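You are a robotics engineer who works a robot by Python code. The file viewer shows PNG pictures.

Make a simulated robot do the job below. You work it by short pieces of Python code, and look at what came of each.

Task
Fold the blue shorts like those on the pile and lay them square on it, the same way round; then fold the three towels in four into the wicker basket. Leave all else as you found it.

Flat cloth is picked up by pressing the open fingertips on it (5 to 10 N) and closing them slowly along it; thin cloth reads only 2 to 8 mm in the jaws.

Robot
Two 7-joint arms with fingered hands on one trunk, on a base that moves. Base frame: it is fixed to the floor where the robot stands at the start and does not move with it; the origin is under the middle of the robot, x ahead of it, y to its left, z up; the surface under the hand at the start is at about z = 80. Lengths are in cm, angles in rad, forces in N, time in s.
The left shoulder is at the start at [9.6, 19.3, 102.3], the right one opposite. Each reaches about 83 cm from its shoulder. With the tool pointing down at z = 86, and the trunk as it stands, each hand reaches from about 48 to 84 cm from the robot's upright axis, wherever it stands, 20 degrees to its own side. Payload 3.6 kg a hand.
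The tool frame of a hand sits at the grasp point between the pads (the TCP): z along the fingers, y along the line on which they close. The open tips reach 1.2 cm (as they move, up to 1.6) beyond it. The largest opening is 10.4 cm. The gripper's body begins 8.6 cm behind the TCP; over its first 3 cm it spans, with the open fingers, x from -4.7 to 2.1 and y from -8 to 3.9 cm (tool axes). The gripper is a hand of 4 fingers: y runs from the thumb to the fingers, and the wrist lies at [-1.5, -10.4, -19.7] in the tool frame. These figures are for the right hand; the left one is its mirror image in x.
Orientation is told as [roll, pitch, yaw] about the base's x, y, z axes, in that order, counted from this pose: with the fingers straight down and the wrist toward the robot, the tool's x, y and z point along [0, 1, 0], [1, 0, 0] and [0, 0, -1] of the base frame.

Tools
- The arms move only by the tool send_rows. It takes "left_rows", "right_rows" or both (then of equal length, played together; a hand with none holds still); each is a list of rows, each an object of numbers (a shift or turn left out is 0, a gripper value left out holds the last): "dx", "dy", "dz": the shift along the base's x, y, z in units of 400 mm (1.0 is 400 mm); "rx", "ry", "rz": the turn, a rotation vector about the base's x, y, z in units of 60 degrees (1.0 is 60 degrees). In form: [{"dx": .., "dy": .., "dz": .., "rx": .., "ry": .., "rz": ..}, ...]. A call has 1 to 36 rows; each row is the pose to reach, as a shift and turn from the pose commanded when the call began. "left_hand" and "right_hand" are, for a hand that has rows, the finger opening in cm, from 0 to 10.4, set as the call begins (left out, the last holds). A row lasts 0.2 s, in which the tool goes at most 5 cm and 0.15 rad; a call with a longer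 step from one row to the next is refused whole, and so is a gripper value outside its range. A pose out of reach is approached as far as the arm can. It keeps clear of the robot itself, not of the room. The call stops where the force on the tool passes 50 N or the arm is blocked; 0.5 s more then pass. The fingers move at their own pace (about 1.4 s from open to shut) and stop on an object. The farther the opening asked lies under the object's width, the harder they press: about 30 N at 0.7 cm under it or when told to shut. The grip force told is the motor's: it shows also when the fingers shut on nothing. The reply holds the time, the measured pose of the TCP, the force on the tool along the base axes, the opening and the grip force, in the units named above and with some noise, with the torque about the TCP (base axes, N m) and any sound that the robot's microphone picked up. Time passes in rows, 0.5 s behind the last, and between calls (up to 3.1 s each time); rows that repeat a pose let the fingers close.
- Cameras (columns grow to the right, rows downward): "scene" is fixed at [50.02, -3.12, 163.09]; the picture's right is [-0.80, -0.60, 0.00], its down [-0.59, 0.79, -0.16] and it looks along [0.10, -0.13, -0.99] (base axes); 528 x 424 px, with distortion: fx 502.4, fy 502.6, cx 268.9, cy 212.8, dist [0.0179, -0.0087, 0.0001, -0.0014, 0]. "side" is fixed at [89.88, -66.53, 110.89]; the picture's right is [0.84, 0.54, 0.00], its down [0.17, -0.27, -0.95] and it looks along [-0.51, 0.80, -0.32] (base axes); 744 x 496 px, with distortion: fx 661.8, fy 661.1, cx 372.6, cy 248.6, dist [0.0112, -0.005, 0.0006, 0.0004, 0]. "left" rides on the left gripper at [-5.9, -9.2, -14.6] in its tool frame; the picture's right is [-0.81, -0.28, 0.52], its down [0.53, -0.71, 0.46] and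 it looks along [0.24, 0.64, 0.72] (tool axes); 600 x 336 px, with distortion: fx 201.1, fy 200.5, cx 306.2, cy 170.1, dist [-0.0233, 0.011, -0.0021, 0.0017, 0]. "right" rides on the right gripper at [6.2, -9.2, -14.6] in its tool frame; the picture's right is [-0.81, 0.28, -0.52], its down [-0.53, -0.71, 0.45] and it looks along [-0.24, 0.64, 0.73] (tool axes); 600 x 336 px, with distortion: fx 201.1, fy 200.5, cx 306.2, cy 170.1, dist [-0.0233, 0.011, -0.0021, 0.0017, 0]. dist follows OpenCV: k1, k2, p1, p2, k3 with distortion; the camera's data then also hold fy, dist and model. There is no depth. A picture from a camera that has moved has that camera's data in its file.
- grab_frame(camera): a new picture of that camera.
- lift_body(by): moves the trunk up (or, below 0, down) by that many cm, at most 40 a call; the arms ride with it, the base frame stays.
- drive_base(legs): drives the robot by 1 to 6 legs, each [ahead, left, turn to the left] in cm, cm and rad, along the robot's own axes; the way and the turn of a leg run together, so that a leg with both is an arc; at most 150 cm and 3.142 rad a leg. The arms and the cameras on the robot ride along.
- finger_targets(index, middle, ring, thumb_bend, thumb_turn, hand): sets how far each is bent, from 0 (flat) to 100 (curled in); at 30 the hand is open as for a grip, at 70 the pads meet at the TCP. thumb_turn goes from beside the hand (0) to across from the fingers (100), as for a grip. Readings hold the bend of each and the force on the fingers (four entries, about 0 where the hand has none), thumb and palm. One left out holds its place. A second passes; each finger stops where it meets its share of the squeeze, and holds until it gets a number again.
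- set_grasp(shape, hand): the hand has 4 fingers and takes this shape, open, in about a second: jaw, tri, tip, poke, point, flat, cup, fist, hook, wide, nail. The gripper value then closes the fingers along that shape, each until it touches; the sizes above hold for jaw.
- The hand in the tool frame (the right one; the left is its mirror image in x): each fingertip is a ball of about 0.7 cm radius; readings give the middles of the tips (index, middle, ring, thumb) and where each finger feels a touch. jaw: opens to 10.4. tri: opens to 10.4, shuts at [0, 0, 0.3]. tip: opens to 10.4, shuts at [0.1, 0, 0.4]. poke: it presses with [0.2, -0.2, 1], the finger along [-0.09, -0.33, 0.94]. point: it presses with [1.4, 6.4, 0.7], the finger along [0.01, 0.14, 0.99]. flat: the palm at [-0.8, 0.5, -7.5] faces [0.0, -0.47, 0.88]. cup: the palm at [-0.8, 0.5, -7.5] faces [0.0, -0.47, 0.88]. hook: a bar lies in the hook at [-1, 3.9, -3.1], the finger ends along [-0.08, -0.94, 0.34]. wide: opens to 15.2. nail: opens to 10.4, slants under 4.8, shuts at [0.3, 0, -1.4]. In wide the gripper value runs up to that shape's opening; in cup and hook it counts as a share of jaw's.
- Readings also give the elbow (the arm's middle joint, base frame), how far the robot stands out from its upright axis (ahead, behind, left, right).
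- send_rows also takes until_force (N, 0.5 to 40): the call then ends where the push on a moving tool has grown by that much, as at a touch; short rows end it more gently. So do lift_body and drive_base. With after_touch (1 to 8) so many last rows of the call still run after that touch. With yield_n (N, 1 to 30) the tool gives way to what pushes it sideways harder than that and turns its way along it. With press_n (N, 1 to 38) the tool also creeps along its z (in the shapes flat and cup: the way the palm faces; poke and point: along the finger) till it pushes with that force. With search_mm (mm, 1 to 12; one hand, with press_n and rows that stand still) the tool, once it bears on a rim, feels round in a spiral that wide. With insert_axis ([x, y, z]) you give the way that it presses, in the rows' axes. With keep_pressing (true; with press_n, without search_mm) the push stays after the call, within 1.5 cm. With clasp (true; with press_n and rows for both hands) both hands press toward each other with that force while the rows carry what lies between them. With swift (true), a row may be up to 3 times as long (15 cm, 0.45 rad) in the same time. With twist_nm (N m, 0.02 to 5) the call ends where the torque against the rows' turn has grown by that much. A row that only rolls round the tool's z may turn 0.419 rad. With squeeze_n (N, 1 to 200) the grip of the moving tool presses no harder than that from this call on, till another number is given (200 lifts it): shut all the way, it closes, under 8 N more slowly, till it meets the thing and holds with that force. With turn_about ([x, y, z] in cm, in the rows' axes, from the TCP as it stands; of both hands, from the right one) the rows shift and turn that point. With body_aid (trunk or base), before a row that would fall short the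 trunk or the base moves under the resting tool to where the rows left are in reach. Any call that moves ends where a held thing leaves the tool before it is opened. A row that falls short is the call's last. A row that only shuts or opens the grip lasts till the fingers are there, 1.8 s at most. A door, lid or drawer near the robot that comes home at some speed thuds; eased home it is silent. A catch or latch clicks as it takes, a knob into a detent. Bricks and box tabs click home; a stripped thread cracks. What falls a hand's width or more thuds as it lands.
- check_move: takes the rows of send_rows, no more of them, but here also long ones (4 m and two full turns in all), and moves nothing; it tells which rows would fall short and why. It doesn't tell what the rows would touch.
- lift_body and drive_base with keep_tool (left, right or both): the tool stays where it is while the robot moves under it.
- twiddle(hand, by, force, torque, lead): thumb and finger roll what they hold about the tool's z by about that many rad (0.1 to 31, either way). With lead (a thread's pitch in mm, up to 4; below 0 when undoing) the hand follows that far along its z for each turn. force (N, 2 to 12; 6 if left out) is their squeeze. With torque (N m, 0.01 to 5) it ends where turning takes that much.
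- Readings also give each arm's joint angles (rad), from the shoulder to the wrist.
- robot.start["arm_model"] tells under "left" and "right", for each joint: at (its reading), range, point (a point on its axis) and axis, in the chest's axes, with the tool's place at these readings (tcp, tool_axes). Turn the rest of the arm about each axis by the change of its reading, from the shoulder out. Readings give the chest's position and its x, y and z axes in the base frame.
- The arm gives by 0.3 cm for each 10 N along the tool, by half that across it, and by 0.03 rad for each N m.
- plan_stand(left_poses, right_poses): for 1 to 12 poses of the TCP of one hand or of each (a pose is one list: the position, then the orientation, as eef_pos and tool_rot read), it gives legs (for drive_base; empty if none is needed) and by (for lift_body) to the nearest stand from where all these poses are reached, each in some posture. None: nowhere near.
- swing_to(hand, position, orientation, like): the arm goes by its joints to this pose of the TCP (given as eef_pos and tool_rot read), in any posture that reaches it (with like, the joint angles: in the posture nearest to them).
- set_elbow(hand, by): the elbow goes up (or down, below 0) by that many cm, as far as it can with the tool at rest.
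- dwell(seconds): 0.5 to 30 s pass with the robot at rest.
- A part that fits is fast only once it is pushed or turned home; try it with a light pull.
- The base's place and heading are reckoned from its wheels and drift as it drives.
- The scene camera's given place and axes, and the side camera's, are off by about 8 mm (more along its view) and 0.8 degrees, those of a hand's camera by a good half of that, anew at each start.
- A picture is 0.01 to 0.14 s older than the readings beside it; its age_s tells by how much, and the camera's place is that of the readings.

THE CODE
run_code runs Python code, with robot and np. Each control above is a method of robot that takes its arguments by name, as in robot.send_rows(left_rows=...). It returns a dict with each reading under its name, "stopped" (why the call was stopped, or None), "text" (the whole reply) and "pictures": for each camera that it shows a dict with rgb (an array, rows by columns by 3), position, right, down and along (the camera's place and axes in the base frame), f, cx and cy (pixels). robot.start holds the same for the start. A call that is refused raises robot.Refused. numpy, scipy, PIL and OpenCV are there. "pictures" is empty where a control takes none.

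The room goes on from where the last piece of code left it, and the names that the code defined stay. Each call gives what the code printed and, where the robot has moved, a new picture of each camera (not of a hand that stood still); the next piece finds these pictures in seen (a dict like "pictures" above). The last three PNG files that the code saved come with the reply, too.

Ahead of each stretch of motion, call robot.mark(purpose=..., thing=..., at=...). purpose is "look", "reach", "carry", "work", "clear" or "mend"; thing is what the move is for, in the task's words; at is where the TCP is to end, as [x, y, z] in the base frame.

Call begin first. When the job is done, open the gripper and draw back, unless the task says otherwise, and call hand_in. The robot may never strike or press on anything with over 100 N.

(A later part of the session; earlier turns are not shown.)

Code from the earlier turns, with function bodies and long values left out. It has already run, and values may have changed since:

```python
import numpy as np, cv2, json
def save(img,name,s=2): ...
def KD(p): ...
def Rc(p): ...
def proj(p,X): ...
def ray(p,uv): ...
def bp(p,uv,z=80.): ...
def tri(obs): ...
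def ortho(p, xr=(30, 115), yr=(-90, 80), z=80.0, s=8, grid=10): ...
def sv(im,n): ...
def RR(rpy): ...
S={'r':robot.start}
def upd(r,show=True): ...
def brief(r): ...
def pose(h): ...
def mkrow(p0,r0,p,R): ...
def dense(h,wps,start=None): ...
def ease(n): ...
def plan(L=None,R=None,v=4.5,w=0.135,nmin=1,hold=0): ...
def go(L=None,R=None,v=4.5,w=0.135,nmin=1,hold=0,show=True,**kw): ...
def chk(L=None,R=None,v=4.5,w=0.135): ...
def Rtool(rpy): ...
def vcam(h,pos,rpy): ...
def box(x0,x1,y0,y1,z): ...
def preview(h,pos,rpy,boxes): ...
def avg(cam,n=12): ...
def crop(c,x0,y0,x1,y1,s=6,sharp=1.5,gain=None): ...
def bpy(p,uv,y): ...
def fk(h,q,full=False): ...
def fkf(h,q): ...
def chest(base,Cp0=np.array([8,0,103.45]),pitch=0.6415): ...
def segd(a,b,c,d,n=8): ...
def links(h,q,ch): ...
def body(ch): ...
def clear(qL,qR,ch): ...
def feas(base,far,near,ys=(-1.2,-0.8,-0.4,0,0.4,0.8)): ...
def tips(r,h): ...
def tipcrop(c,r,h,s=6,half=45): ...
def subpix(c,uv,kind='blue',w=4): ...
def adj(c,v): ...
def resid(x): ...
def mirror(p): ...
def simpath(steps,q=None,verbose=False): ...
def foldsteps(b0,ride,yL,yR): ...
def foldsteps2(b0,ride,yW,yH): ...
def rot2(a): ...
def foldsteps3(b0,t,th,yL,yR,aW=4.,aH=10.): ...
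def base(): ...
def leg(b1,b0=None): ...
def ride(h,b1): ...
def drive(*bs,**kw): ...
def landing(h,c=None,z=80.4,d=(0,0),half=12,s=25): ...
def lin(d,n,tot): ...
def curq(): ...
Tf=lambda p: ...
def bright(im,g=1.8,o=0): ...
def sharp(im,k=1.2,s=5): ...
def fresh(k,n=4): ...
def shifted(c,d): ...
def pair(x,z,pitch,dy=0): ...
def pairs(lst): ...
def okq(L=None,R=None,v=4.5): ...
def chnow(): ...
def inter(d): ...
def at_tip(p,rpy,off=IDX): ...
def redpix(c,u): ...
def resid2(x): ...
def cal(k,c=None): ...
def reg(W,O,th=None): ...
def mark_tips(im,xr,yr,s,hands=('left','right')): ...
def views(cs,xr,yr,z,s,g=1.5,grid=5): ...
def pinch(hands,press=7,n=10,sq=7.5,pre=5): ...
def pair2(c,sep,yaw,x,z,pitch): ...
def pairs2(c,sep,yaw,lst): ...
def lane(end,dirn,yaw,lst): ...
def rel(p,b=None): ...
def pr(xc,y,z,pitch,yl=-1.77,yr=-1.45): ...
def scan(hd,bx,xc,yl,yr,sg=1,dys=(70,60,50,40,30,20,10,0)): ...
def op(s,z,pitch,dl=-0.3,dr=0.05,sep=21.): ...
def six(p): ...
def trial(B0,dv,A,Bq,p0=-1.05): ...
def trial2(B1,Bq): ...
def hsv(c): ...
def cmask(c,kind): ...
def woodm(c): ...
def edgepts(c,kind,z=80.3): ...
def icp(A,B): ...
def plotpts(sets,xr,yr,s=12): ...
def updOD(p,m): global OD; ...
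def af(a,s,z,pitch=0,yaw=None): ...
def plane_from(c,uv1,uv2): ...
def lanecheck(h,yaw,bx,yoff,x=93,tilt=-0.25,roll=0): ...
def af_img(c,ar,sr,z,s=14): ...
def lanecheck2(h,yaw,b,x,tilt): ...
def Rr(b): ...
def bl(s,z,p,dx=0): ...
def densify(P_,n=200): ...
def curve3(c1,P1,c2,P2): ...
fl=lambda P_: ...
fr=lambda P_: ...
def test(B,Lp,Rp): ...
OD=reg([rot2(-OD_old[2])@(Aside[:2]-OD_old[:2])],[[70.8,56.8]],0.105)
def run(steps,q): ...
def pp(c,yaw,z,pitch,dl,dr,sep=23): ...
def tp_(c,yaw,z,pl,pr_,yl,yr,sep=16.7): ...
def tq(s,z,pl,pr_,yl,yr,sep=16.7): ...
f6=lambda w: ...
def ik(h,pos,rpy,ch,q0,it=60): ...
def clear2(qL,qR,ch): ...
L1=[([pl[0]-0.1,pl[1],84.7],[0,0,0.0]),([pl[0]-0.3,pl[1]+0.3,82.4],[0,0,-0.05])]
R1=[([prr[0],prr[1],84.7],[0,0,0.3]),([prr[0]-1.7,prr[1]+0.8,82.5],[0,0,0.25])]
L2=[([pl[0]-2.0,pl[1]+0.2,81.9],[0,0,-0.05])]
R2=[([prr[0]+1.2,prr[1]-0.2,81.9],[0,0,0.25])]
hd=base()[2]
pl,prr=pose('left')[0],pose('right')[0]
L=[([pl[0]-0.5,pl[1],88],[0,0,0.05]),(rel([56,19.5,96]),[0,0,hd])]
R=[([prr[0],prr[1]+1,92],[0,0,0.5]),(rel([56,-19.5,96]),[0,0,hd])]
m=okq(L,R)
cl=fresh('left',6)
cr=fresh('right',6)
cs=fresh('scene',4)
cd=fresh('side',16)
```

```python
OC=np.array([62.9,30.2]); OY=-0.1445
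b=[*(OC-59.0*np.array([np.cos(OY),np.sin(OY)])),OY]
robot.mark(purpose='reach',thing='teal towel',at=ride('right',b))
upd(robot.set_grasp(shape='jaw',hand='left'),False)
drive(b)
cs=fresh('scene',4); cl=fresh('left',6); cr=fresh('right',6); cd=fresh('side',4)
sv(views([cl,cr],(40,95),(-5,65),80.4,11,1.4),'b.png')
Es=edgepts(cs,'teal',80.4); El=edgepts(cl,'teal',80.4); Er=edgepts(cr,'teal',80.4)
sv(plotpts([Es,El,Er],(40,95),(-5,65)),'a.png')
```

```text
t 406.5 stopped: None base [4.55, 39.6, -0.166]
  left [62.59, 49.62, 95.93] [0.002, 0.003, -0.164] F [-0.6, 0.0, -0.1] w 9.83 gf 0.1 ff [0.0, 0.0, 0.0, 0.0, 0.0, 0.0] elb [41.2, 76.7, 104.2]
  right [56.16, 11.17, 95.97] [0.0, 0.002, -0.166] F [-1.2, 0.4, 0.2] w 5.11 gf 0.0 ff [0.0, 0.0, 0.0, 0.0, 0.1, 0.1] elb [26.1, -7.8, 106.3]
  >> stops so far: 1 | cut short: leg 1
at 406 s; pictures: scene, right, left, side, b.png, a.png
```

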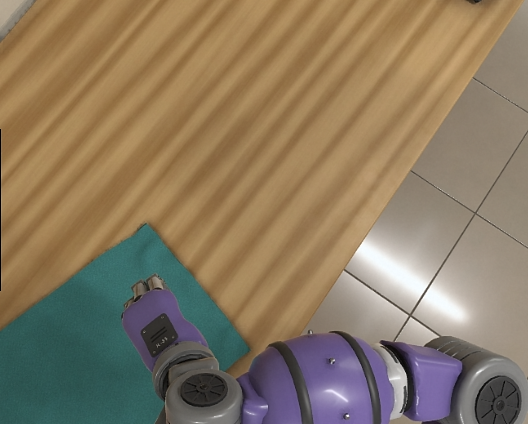

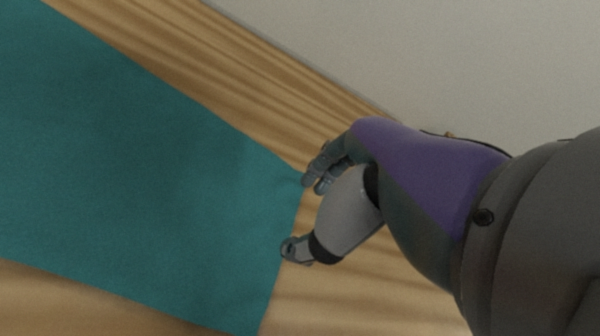

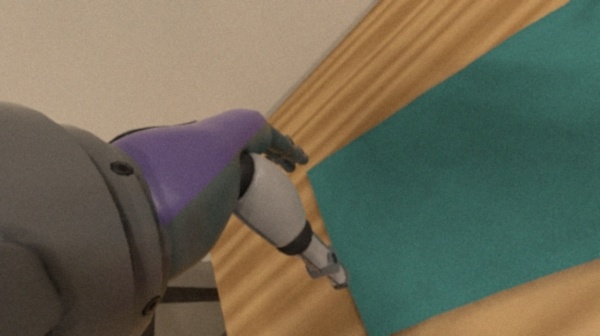

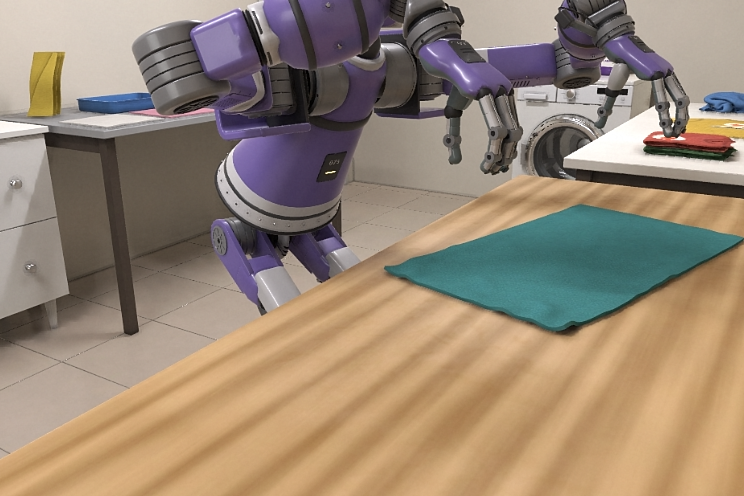

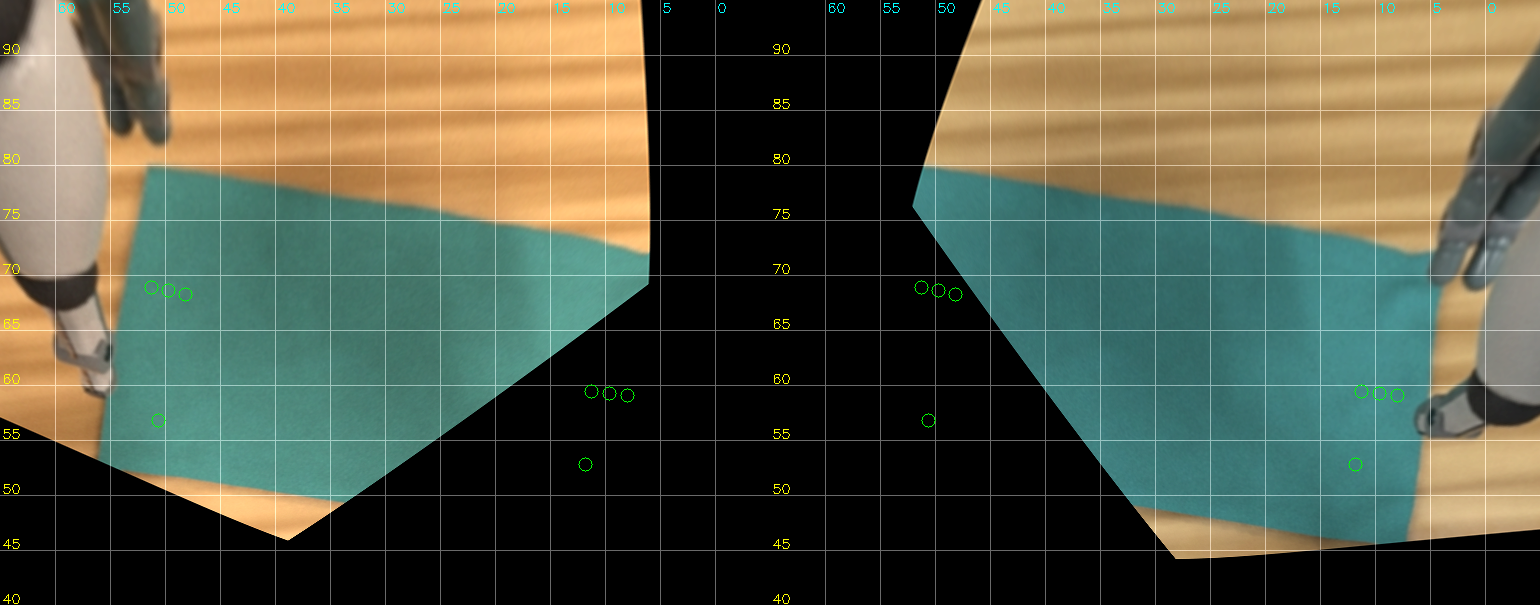

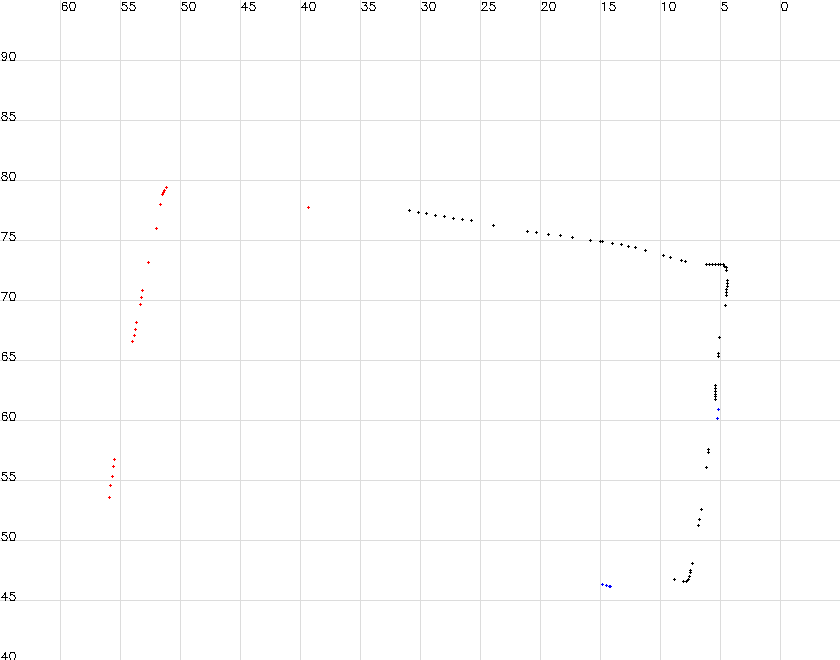

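```python
def cmask(c,kind):
    a=cv2.GaussianBlur(c['f32'],(0,0),0.7); R_,G_,B_=a[...,0],a[...,1],a[...,2]
    if kind=='orange': return (G_/(R_+1)<0.64)&(B_/(R_+1)<0.42)&(R_>50)
    if kind=='teal': return (R_/(G_+1)<0.95)&(G_>30)&(B_/(G_+1)<1.25)&(B_/(G_+1)>0.55)
Es=edgepts(cs,'teal',80.4); El=edgepts(cl,'teal',80.4); Er=edgepts(cr,'teal',80.4)
p,m,e=icp(np.vstack([El,Er]),Es); print(p,m,e)
Es2=(Es-m-p[:2])@rot2(p[2])+m
sv(plotpts([Es2,El,Er],(40,95),(-5,65)),'a.png')
OY=-0.16; uf=np.array([np.cos(OY),np.sin(OY)]); nf=np.array([-uf[1],uf[0]])
allp=np.vstack([Es2,El,Er]); a=allp@uf; bq=allp@nf
print('ends',np.percentile(bq[(a>48)&(a<66)&(bq<17)],50),np.percentile(bq[(a>48)&(a<66)&(bq>60)],50))
for s in(17,19,23,30,40,50,56,59,61):
    k=(abs(bq-s)<1.5); print(s,np.median(a[k&(a>67)]).round(2),np.median(a[k&(a<46)]).round(2))
```

```text
[0.96149063 0.30013599 0.00345521] [63.69784854 30.31744066] 0.09490706763297604
ends 14.515447586801963 63.93642034856989
17 70.14 43.59
19 70.11 43.38
23 70.56 43.23
30 70.63 43.34
40 70.79 43.35
50 70.75 43.34
56 70.82 43.28
59 70.83 43.13
61 70.8 43.1
at 406 s; pictures: a.png
```

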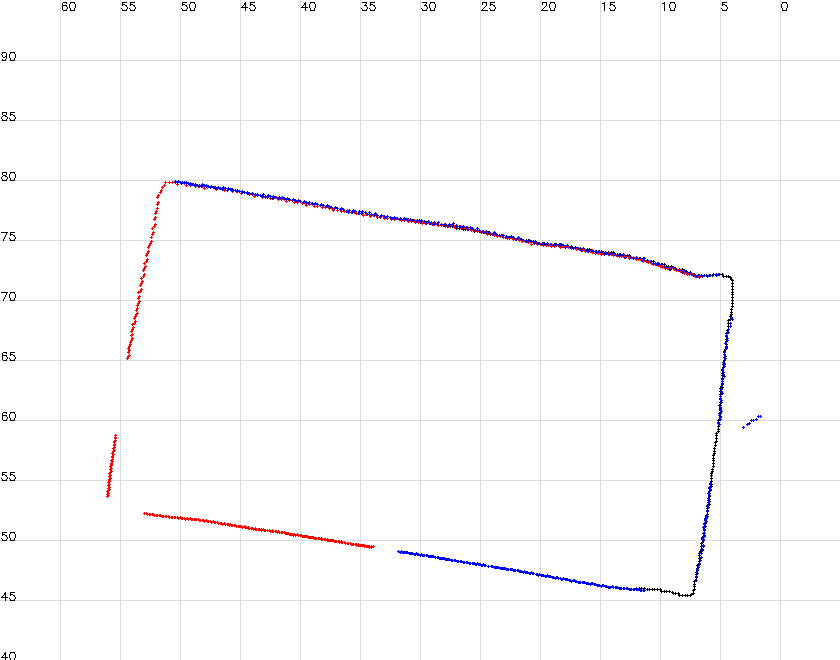

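```python
OD=reg([rot2(-OD[2])@(m+p[:2]-OD[:2])],[m],OD[2]-p[2]); print(OD)
sL,sR=58.9,19.5; aL,aR=57.5,57.35
L=[af(aL,sL,87),af(aL,sL,82.4)]; R=[af(aR,sR,87),af(aR,sR,82.4)]
print(okq(L,R))
robot.mark(purpose='reach',thing='teal towel',at=R[-1][0])
go(L,R,v=4,left_hand=5.3,nmin=6)
robot.mark(purpose='work',thing='teal towel',at=af(71.4,sR,97.5)[0])
pinch(['left','right'],pre=4,n=9)
def gap(h):
    t=np.array(S['r'][h+'_fingertips']); return round(float(np.linalg.norm(t[0]-t[3])),2)
print(gap('left'),gap('right'))
L=[af(aL,sL+.2,85),af(aL+.3,sL+.3,91,-0.1)]; R=[af(aR,sR-.2,85),af(aL+.3,sR-.3,91,-0.1)]
go(L,R,v=2.5,squeeze_n=22,left_hand=0,right_hand=0)
print(gap('left'),gap('right'))
if min(gap('left'),gap('right'))>1.45:
    sL2,sR2=sL+.65,sR-.65
    L=[af(59,sL2,96.5,-0.15),af(65,sL2,98,-0.25),af(71.4,sL2,97.5,-0.3)]; R=[af(59,sR2,96.5,-0.15),af(65,sR2,98,-0.25),af(71.4,sR2,97.5,-0.3)]
    m_=okq(L,R); print(m_)
    if m_.startswith('every'): go(L,R,v=2.8)
cl=fresh('left',3); cr=fresh('right',3); cd=fresh('side',3)
sv(np.vstack([crop(cl,0,0,600,336,1.6,gain=(0,1.3)),crop(cr,0,0,600,336,1.6,gain=(0,1.3))]),'a.png')
sv(crop(cd,500,80,744,330,4,gain=(0,1.3)),'b.png')
```

```text
[-0.6066966  -1.80309861  0.10154479]
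every row is in reach
t 408.1 stopped: None base [4.55, 39.59, -0.166]
  left [66.16, 48.93, 82.35] [0.002, 0.003, -0.164] F [-0.6, -0.1, -0.1] w 5.11 gf 0.1 ff [0.0, 0.0, 0.1, 0.1, 0.1, 0.0] elb [41.2, 76.6, 98.4]
  right [59.69, 10.06, 82.36] [-0.002, 0.003, -0.157] F [-0.8, 0.4, 0.2] w 5.11 gf 0.0 ff [0.1, 0.1, 0.1, 0.0, 0.0, 0.1] elb [26.6, -7.8, 100.6]
  >> left joints allow a turn about the tool's z of: [2.443, -2.618] | right joints allow a turn about the tool's z of: [2.793, -2.443] | stops so far: 1
pressed [('left', [66.18, 48.93, 81.41], [-0.4, 0.3, 4.3]), ('right', [59.7, 10.06, 81.45], [-0.9, 0.3, 5.0])]
t 411.9 stopped: None base [4.55, 39.59, -0.166]
  left [66.12, 48.89, 81.47] [0.002, 0.0, -0.164] F [-0.9, 0.1, 7.8] w 0.0 gf 7.5 ff [0.0, 0.0, 0.0, 0.0, 0.0, 0.0] elb [41.1, 76.6, 97.9]
  right [59.67, 10.13, 81.47] [0.0, 0.0, -0.155] F [-1.6, 1.1, 7.2] w 0.0 gf 7.3 ff [0.1, 0.1, 0.0, 0.0, 0.1, 0.1] elb [26.6, -7.8, 100.1]
  >> left joints allow a turn about the tool's z of: [2.618, -2.618] | right joints allow a turn about the tool's z of: [2.618, -2.618] | stops so far: 1
1.79 1.83
t 413.5 stopped: None base [4.55, 39.59, -0.166]
  left [66.47, 49.25, 90.61] [0.0, -0.103, -0.157] F [-1.0, -1.8, -0.3] w 0.0 gf 22.1 ff [0.0, 0.0, 0.0, 0.0, 0.0, 0.1] elb [41.1, 77.1, 101.1]
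  right [60.15, 9.76, 90.58] [0.0, -0.099, -0.164] F [-1.2, 1.6, -0.1] w 0.0 gf 22.8 ff [0.0, 0.1, 0.1, 0.0, 0.0, 0.1] elb [26.2, -8.1, 103.2]
  >> left joints allow a turn about the tool's z of: [2.618, -2.618] | right joints allow a turn about the tool's z of: [2.618, -2.443] | stops so far: 1
1.66 1.5
every row is in reach
t 416.0 stopped: None base [4.55, 39.59, -0.166]
  left [79.98, 47.25, 97.48] [-0.005, -0.291, -0.164] F [-1.3, -4.1, -0.5] w 0.0 gf 22.3 ff [0.0, 0.0, 0.1, 0.0, 0.0, 0.0] elb [45.3, 70.3, 103.1]
  right [73.47, 7.33, 97.6] [0.0, -0.298, -0.159] F [-0.6, 3.3, 0.3] w 0.0 gf 22.1 ff [0.1, 0.0, 0.0, 0.1, 0.0, 0.1] elb [32.5, -3.2, 104.9]
  >> left joints allow a turn about the tool's z of: [1.222, -1.571] | right joints allow a turn about the tool's z of: [1.571, -1.222] | stops so far: 1
at 416 s; pictures: scene, right, left, side, a.png, b.png
```

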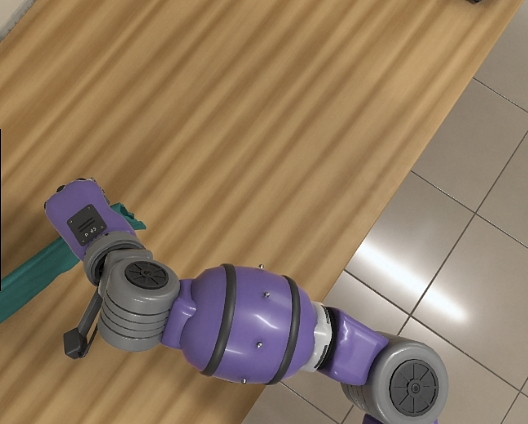

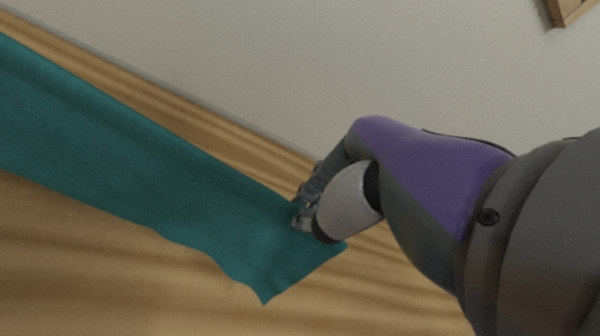

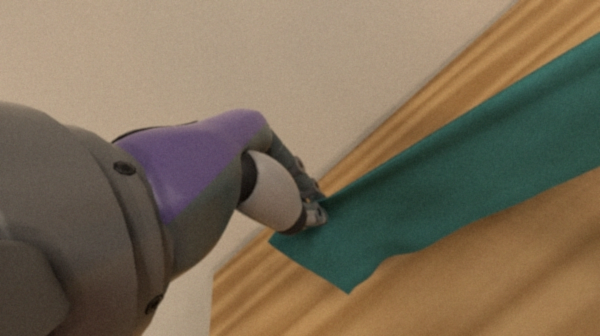

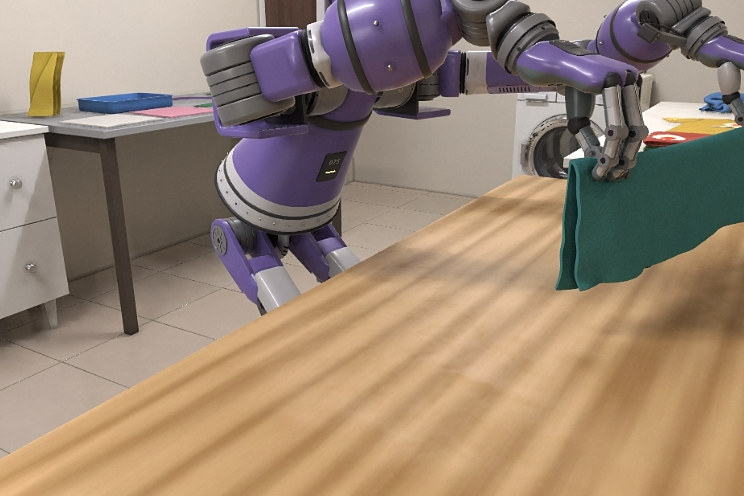

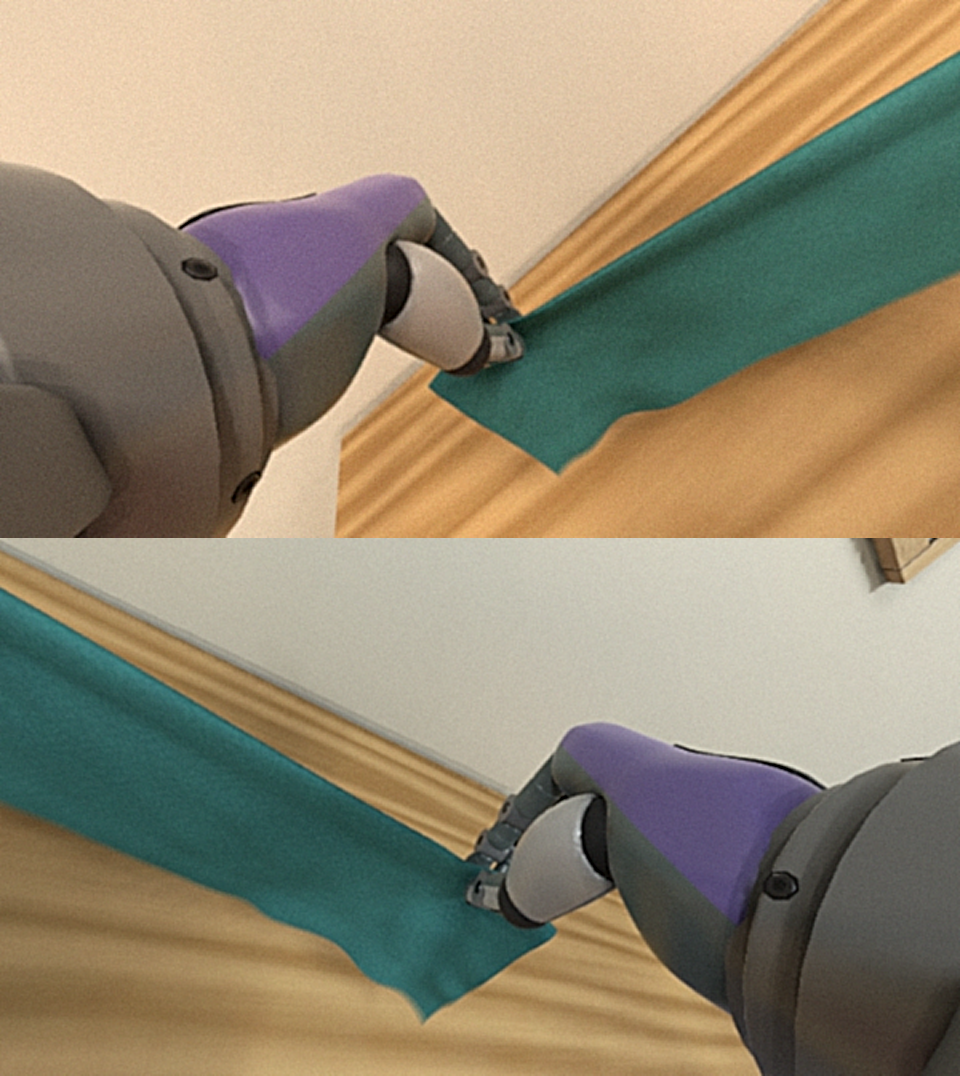

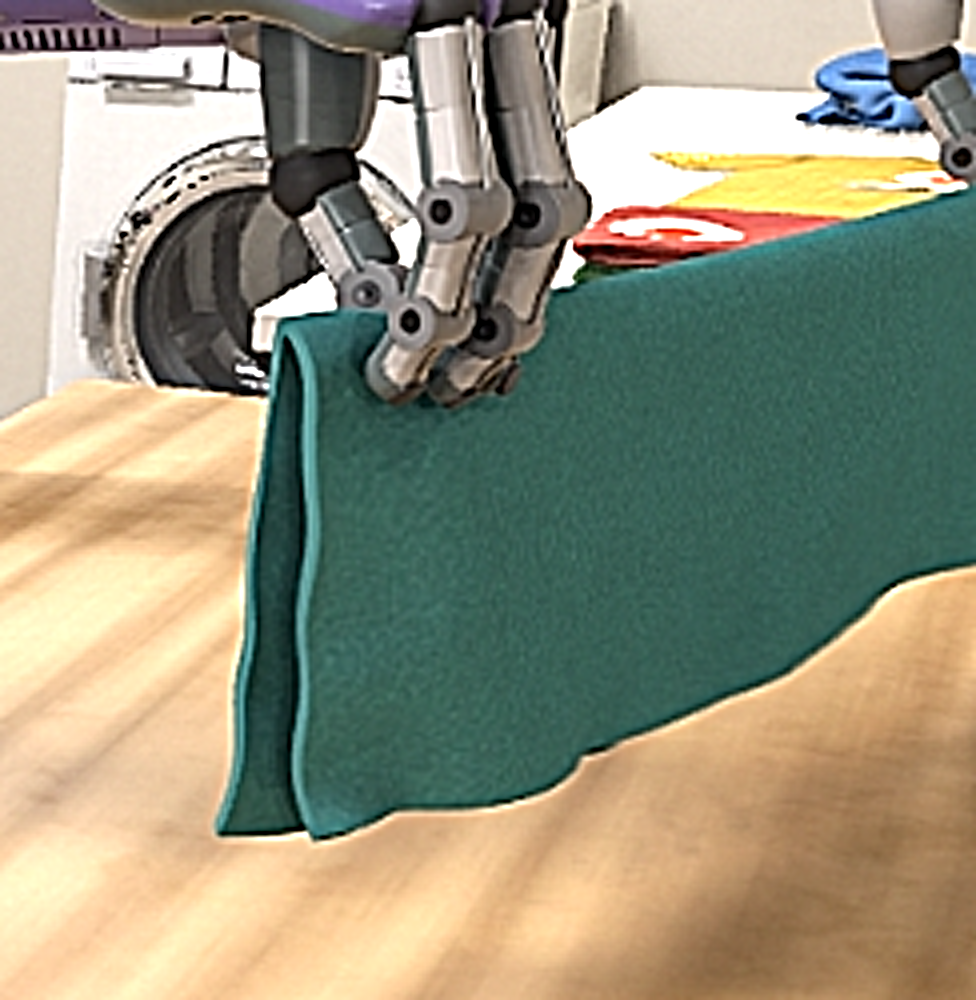

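```python
aE=50.9
LY=[(20.2,94.8,-0.3),(18.9,93.3,-0.32),(11.8,92.2,-0.35),(6.3,88.6,-0.38),(2.2,84.8,-0.4),(0,83.0,-0.4)]
L=[af(aE+s,sL2-0.15*(i>3),z,p) for i,(s,z,p) in enumerate(LY)]; R=[af(aE+s,sR2+0.15*(i>3),z,p) for i,(s,z,p) in enumerate(LY)]
m_=okq(L,R); print(m_)
robot.mark(purpose='work',thing='teal towel',at=R[-1][0])
if m_.startswith('every'):
    go(L,R,v=2.0)
    cs=fresh('scene',3); cl=fresh('left',3); cr=fresh('right',3); cd=fresh('side',6)
    sv(np.vstack([crop(cl,0,0,600,336,1.6,gain=(0,1.3)),crop(cr,0,0,600,336,1.6,gain=(0,1.3))]),'a.png')
    sv(crop(cd,380,150,744,350,4,gain=(0,1.3)),'b.png')
    sv(crop(cs,0,220,280,424,4),'c.png')
```

```text
every row is in reach
t 421.8 stopped: None base [4.55, 39.59, -0.166]
  left [59.78, 50.63, 83.04] [-0.004, -0.405, -0.152] F [-1.2, -4.3, -0.3] w 0.0 gf 21.8 ff [0.1, 0.1, 0.1, 0.0, 0.0, 0.0] elb [34.4, 82.5, 96.7]
  right [53.4, 10.63, 83.04] [0.003, -0.403, -0.159] F [-0.7, 3.4, 0.5] w 0.0 gf 21.9 ff [0.1, 0.0, 0.0, 0.0, 0.0, 0.0] elb [18.4, -11.1, 98.4]
  >> left joints allow a turn about the tool's z of: [4.363, -1.571] | right joints allow a turn about the tool's z of: [1.571, -4.363] | stops so far: 1
at 422 s; pictures: scene, right, left, side, a.png, b.png, c.png
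```

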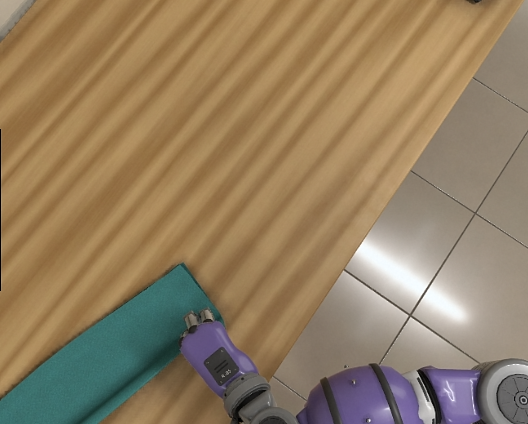

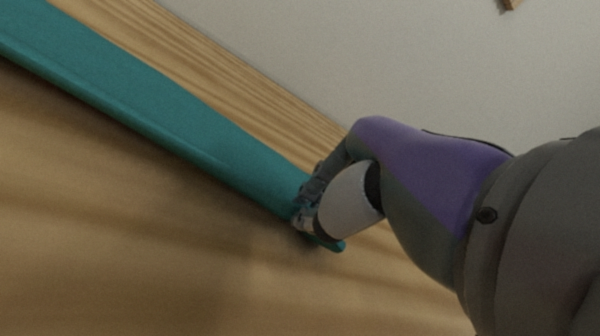

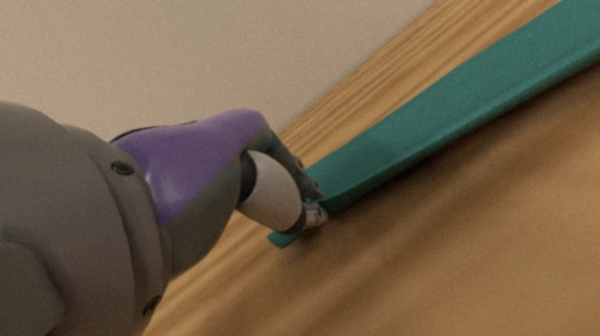

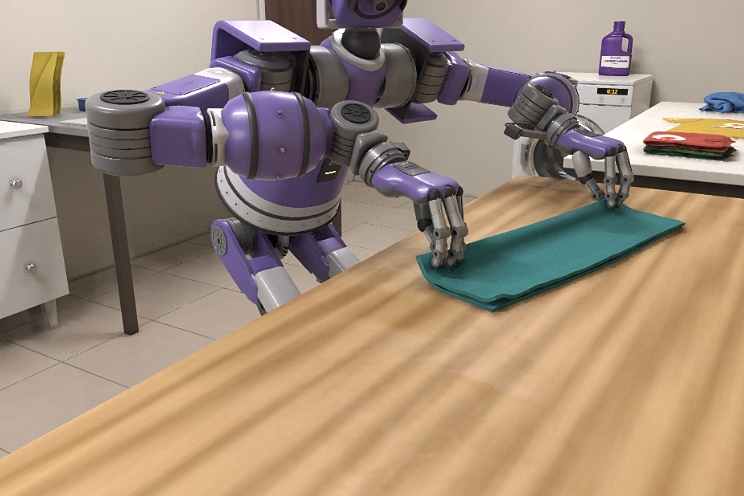

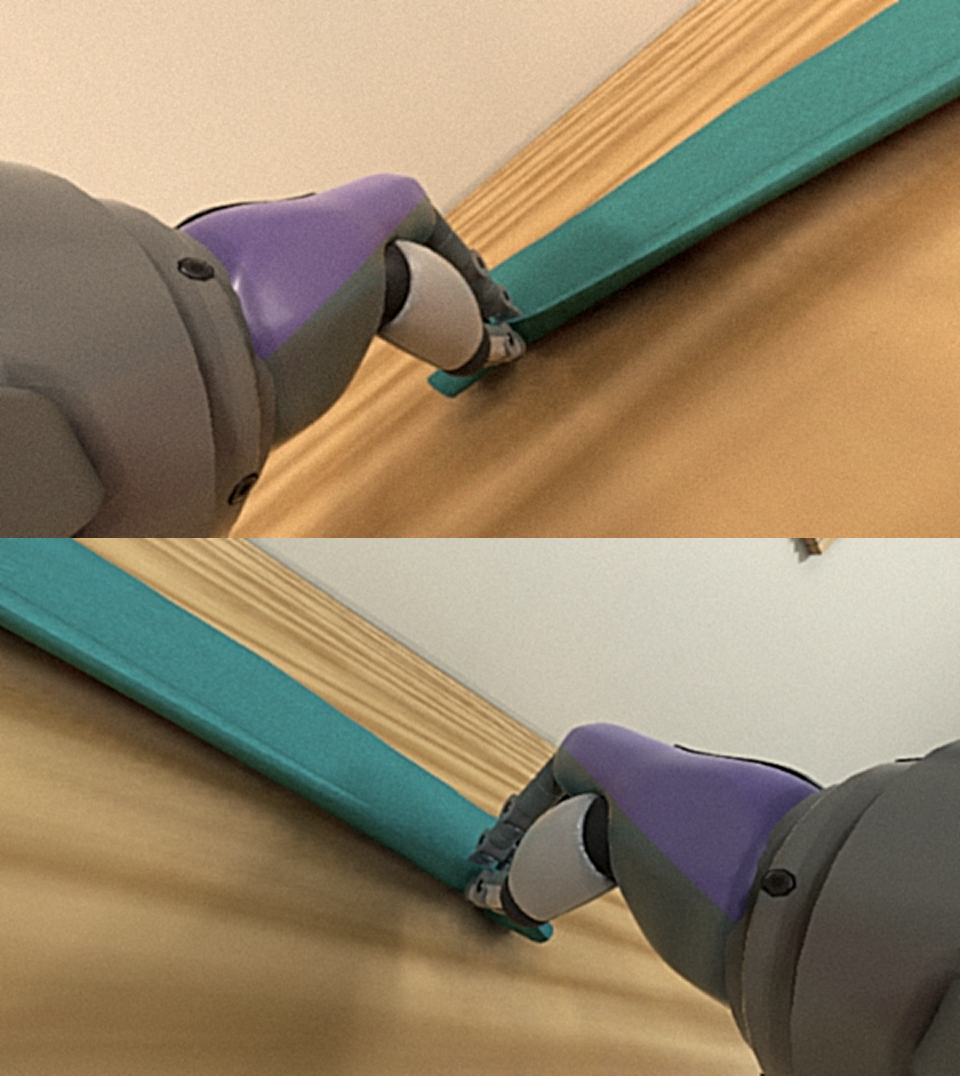

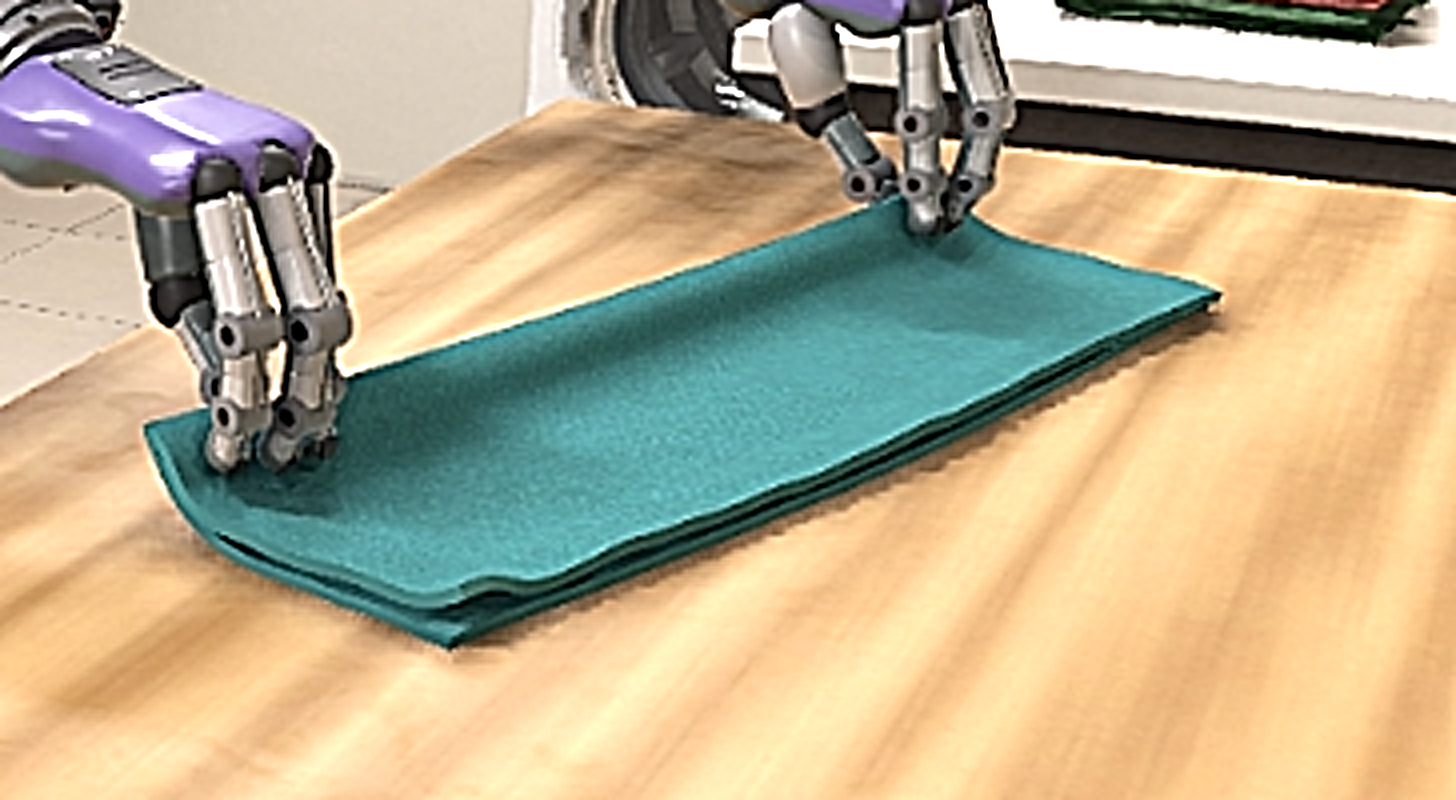

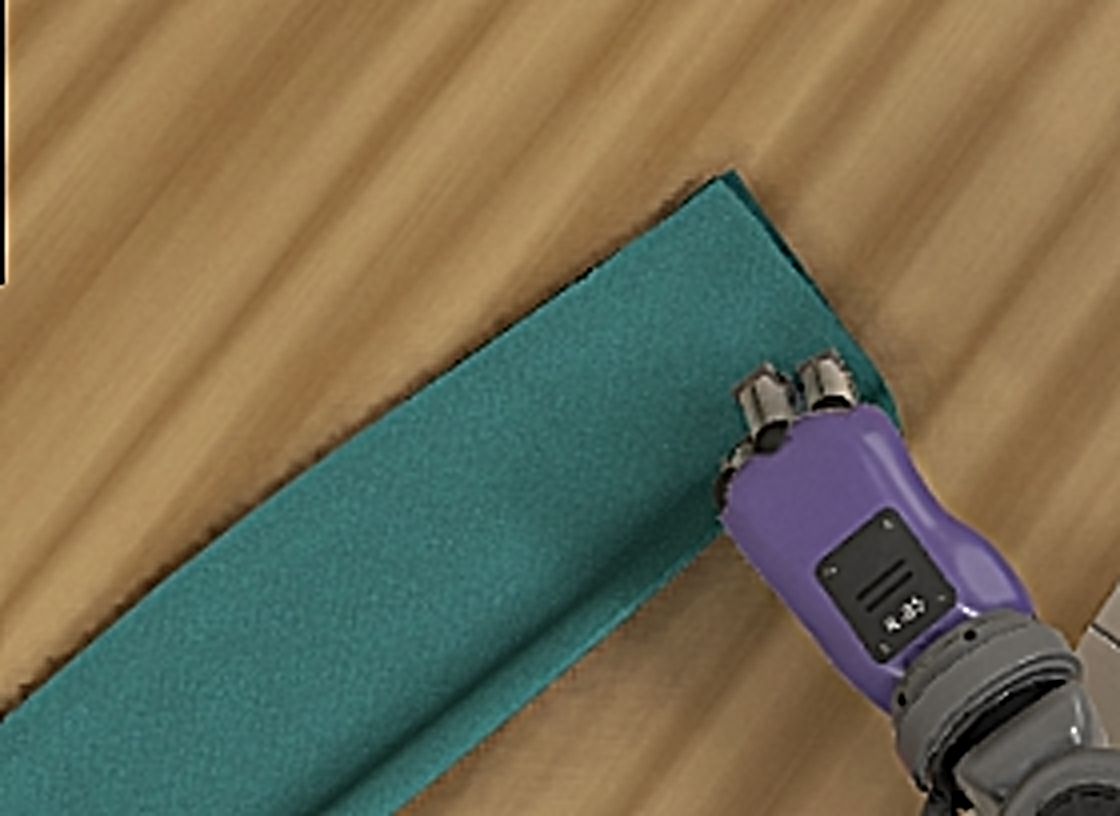

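```python
sL3,sR3=sL2-0.15,sR2+0.15
L1=[af(aE-0.6,sL3,83.0,-0.28)]; R1=[af(aE-0.6,sR3,83.0,-0.28)]
L2=[af(aE-2.5,sL3,82.9,-0.12),af(aE-3.7,sL3,83.1,-0.05),af(aE-3.7,sL3,89,0)]; R2=[af(aE-2.5,sR3,82.9,-0.12),af(aE-3.7,sR3,83.1,-0.05),af(aE-3.7,sR3,89,0)]
m_=okq(L1+L2,R1+R2); print(m_)
if m_.startswith('every'):
    robot.mark(purpose='clear',thing='teal towel',at=R2[-1][0])
    go(L1,R1,nmin=3,left_hand=4.2,right_hand=4.2)
    go(L2,R2,v=2.0)
cs=fresh('scene',4); cl=fresh('left',6); cr=fresh('right',6); cd=fresh('side',6)
sv(np.vstack([bright(af_img(c,(43,68),(8,70),81.0,16),1.3) for c in(cl,cr,cd)]),'a.png')
vc=vcam('right',[62.41,-104.82,101.96],[-0.003,-0.143,-0.344])
print('side table foot',bp(vc,[(264,320),(261,210)],0).round(0),'top',[bp(vc,[(380,324),(323,125)],z).round(0) for z in(70,76)])
print('table end',bp(vc,[(213,335),(233,71)],80).round(1))
```

```text
every row is in reach
t 422.8 stopped: None base [4.55, 39.59, -0.166]
  left [59.1, 50.75, 82.97] [0.007, -0.286, -0.162] F [-0.8, -0.1, -0.3] w 4.03 gf 0.1 ff [0.0, 0.1, 0.1, 0.0, 0.0, 0.0] elb [35.1, 82.2, 97.7]
  right [52.59, 10.62, 82.93] [-0.007, -0.279, -0.162] F [-1.6, -0.7, 0.4] w 4.14 gf 0.1 ff [0.0, 0.0, 0.0, 0.1, 0.1, 0.0] elb [19.1, -10.9, 99.2]
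  >> left joints allow a turn about the tool's z of: [4.189, -1.571] | right joints allow a turn about the tool's z of: [1.571, -4.189] | stops so far: 1
t 425.3 stopped: None base [4.55, 39.59, -0.166]
  left [56.02, 51.12, 88.91] [-0.004, 0.002, -0.161] F [-0.5, 0.0, -0.2] w 4.14 gf 0.1 ff [0.1, 0.1, 0.1, 0.0, 0.1, 0.0] elb [37.3, 80.9, 101.1]
  right [49.64, 11.25, 88.99] [0.005, -0.004, -0.159] F [-1.0, 0.4, -0.3] w 4.21 gf 0.0 ff [0.1, 0.0, 0.0, 0.0, 0.1, 0.0] elb [21.0, -10.5, 102.6]
  >> left joints allow a turn about the tool's z of: [3.84, -2.269] | right joints allow a turn about the tool's z of: [2.269, -3.84] | stops so far: 1
side table foot [[  58. -147.    0.]
 [ 118. -142.   -0.]] top [array([[  53., -149.,   70.],
       [ 132., -143.,   70.]]), array([[  53., -142.,   76.],
       [ 121., -137.,   76.]])]
table end [[  54.  -103.6   80. ]
 [ 119.6  -97.3   80. ]]
at 425 s; pictures: scene, right, left, side, a.png
```

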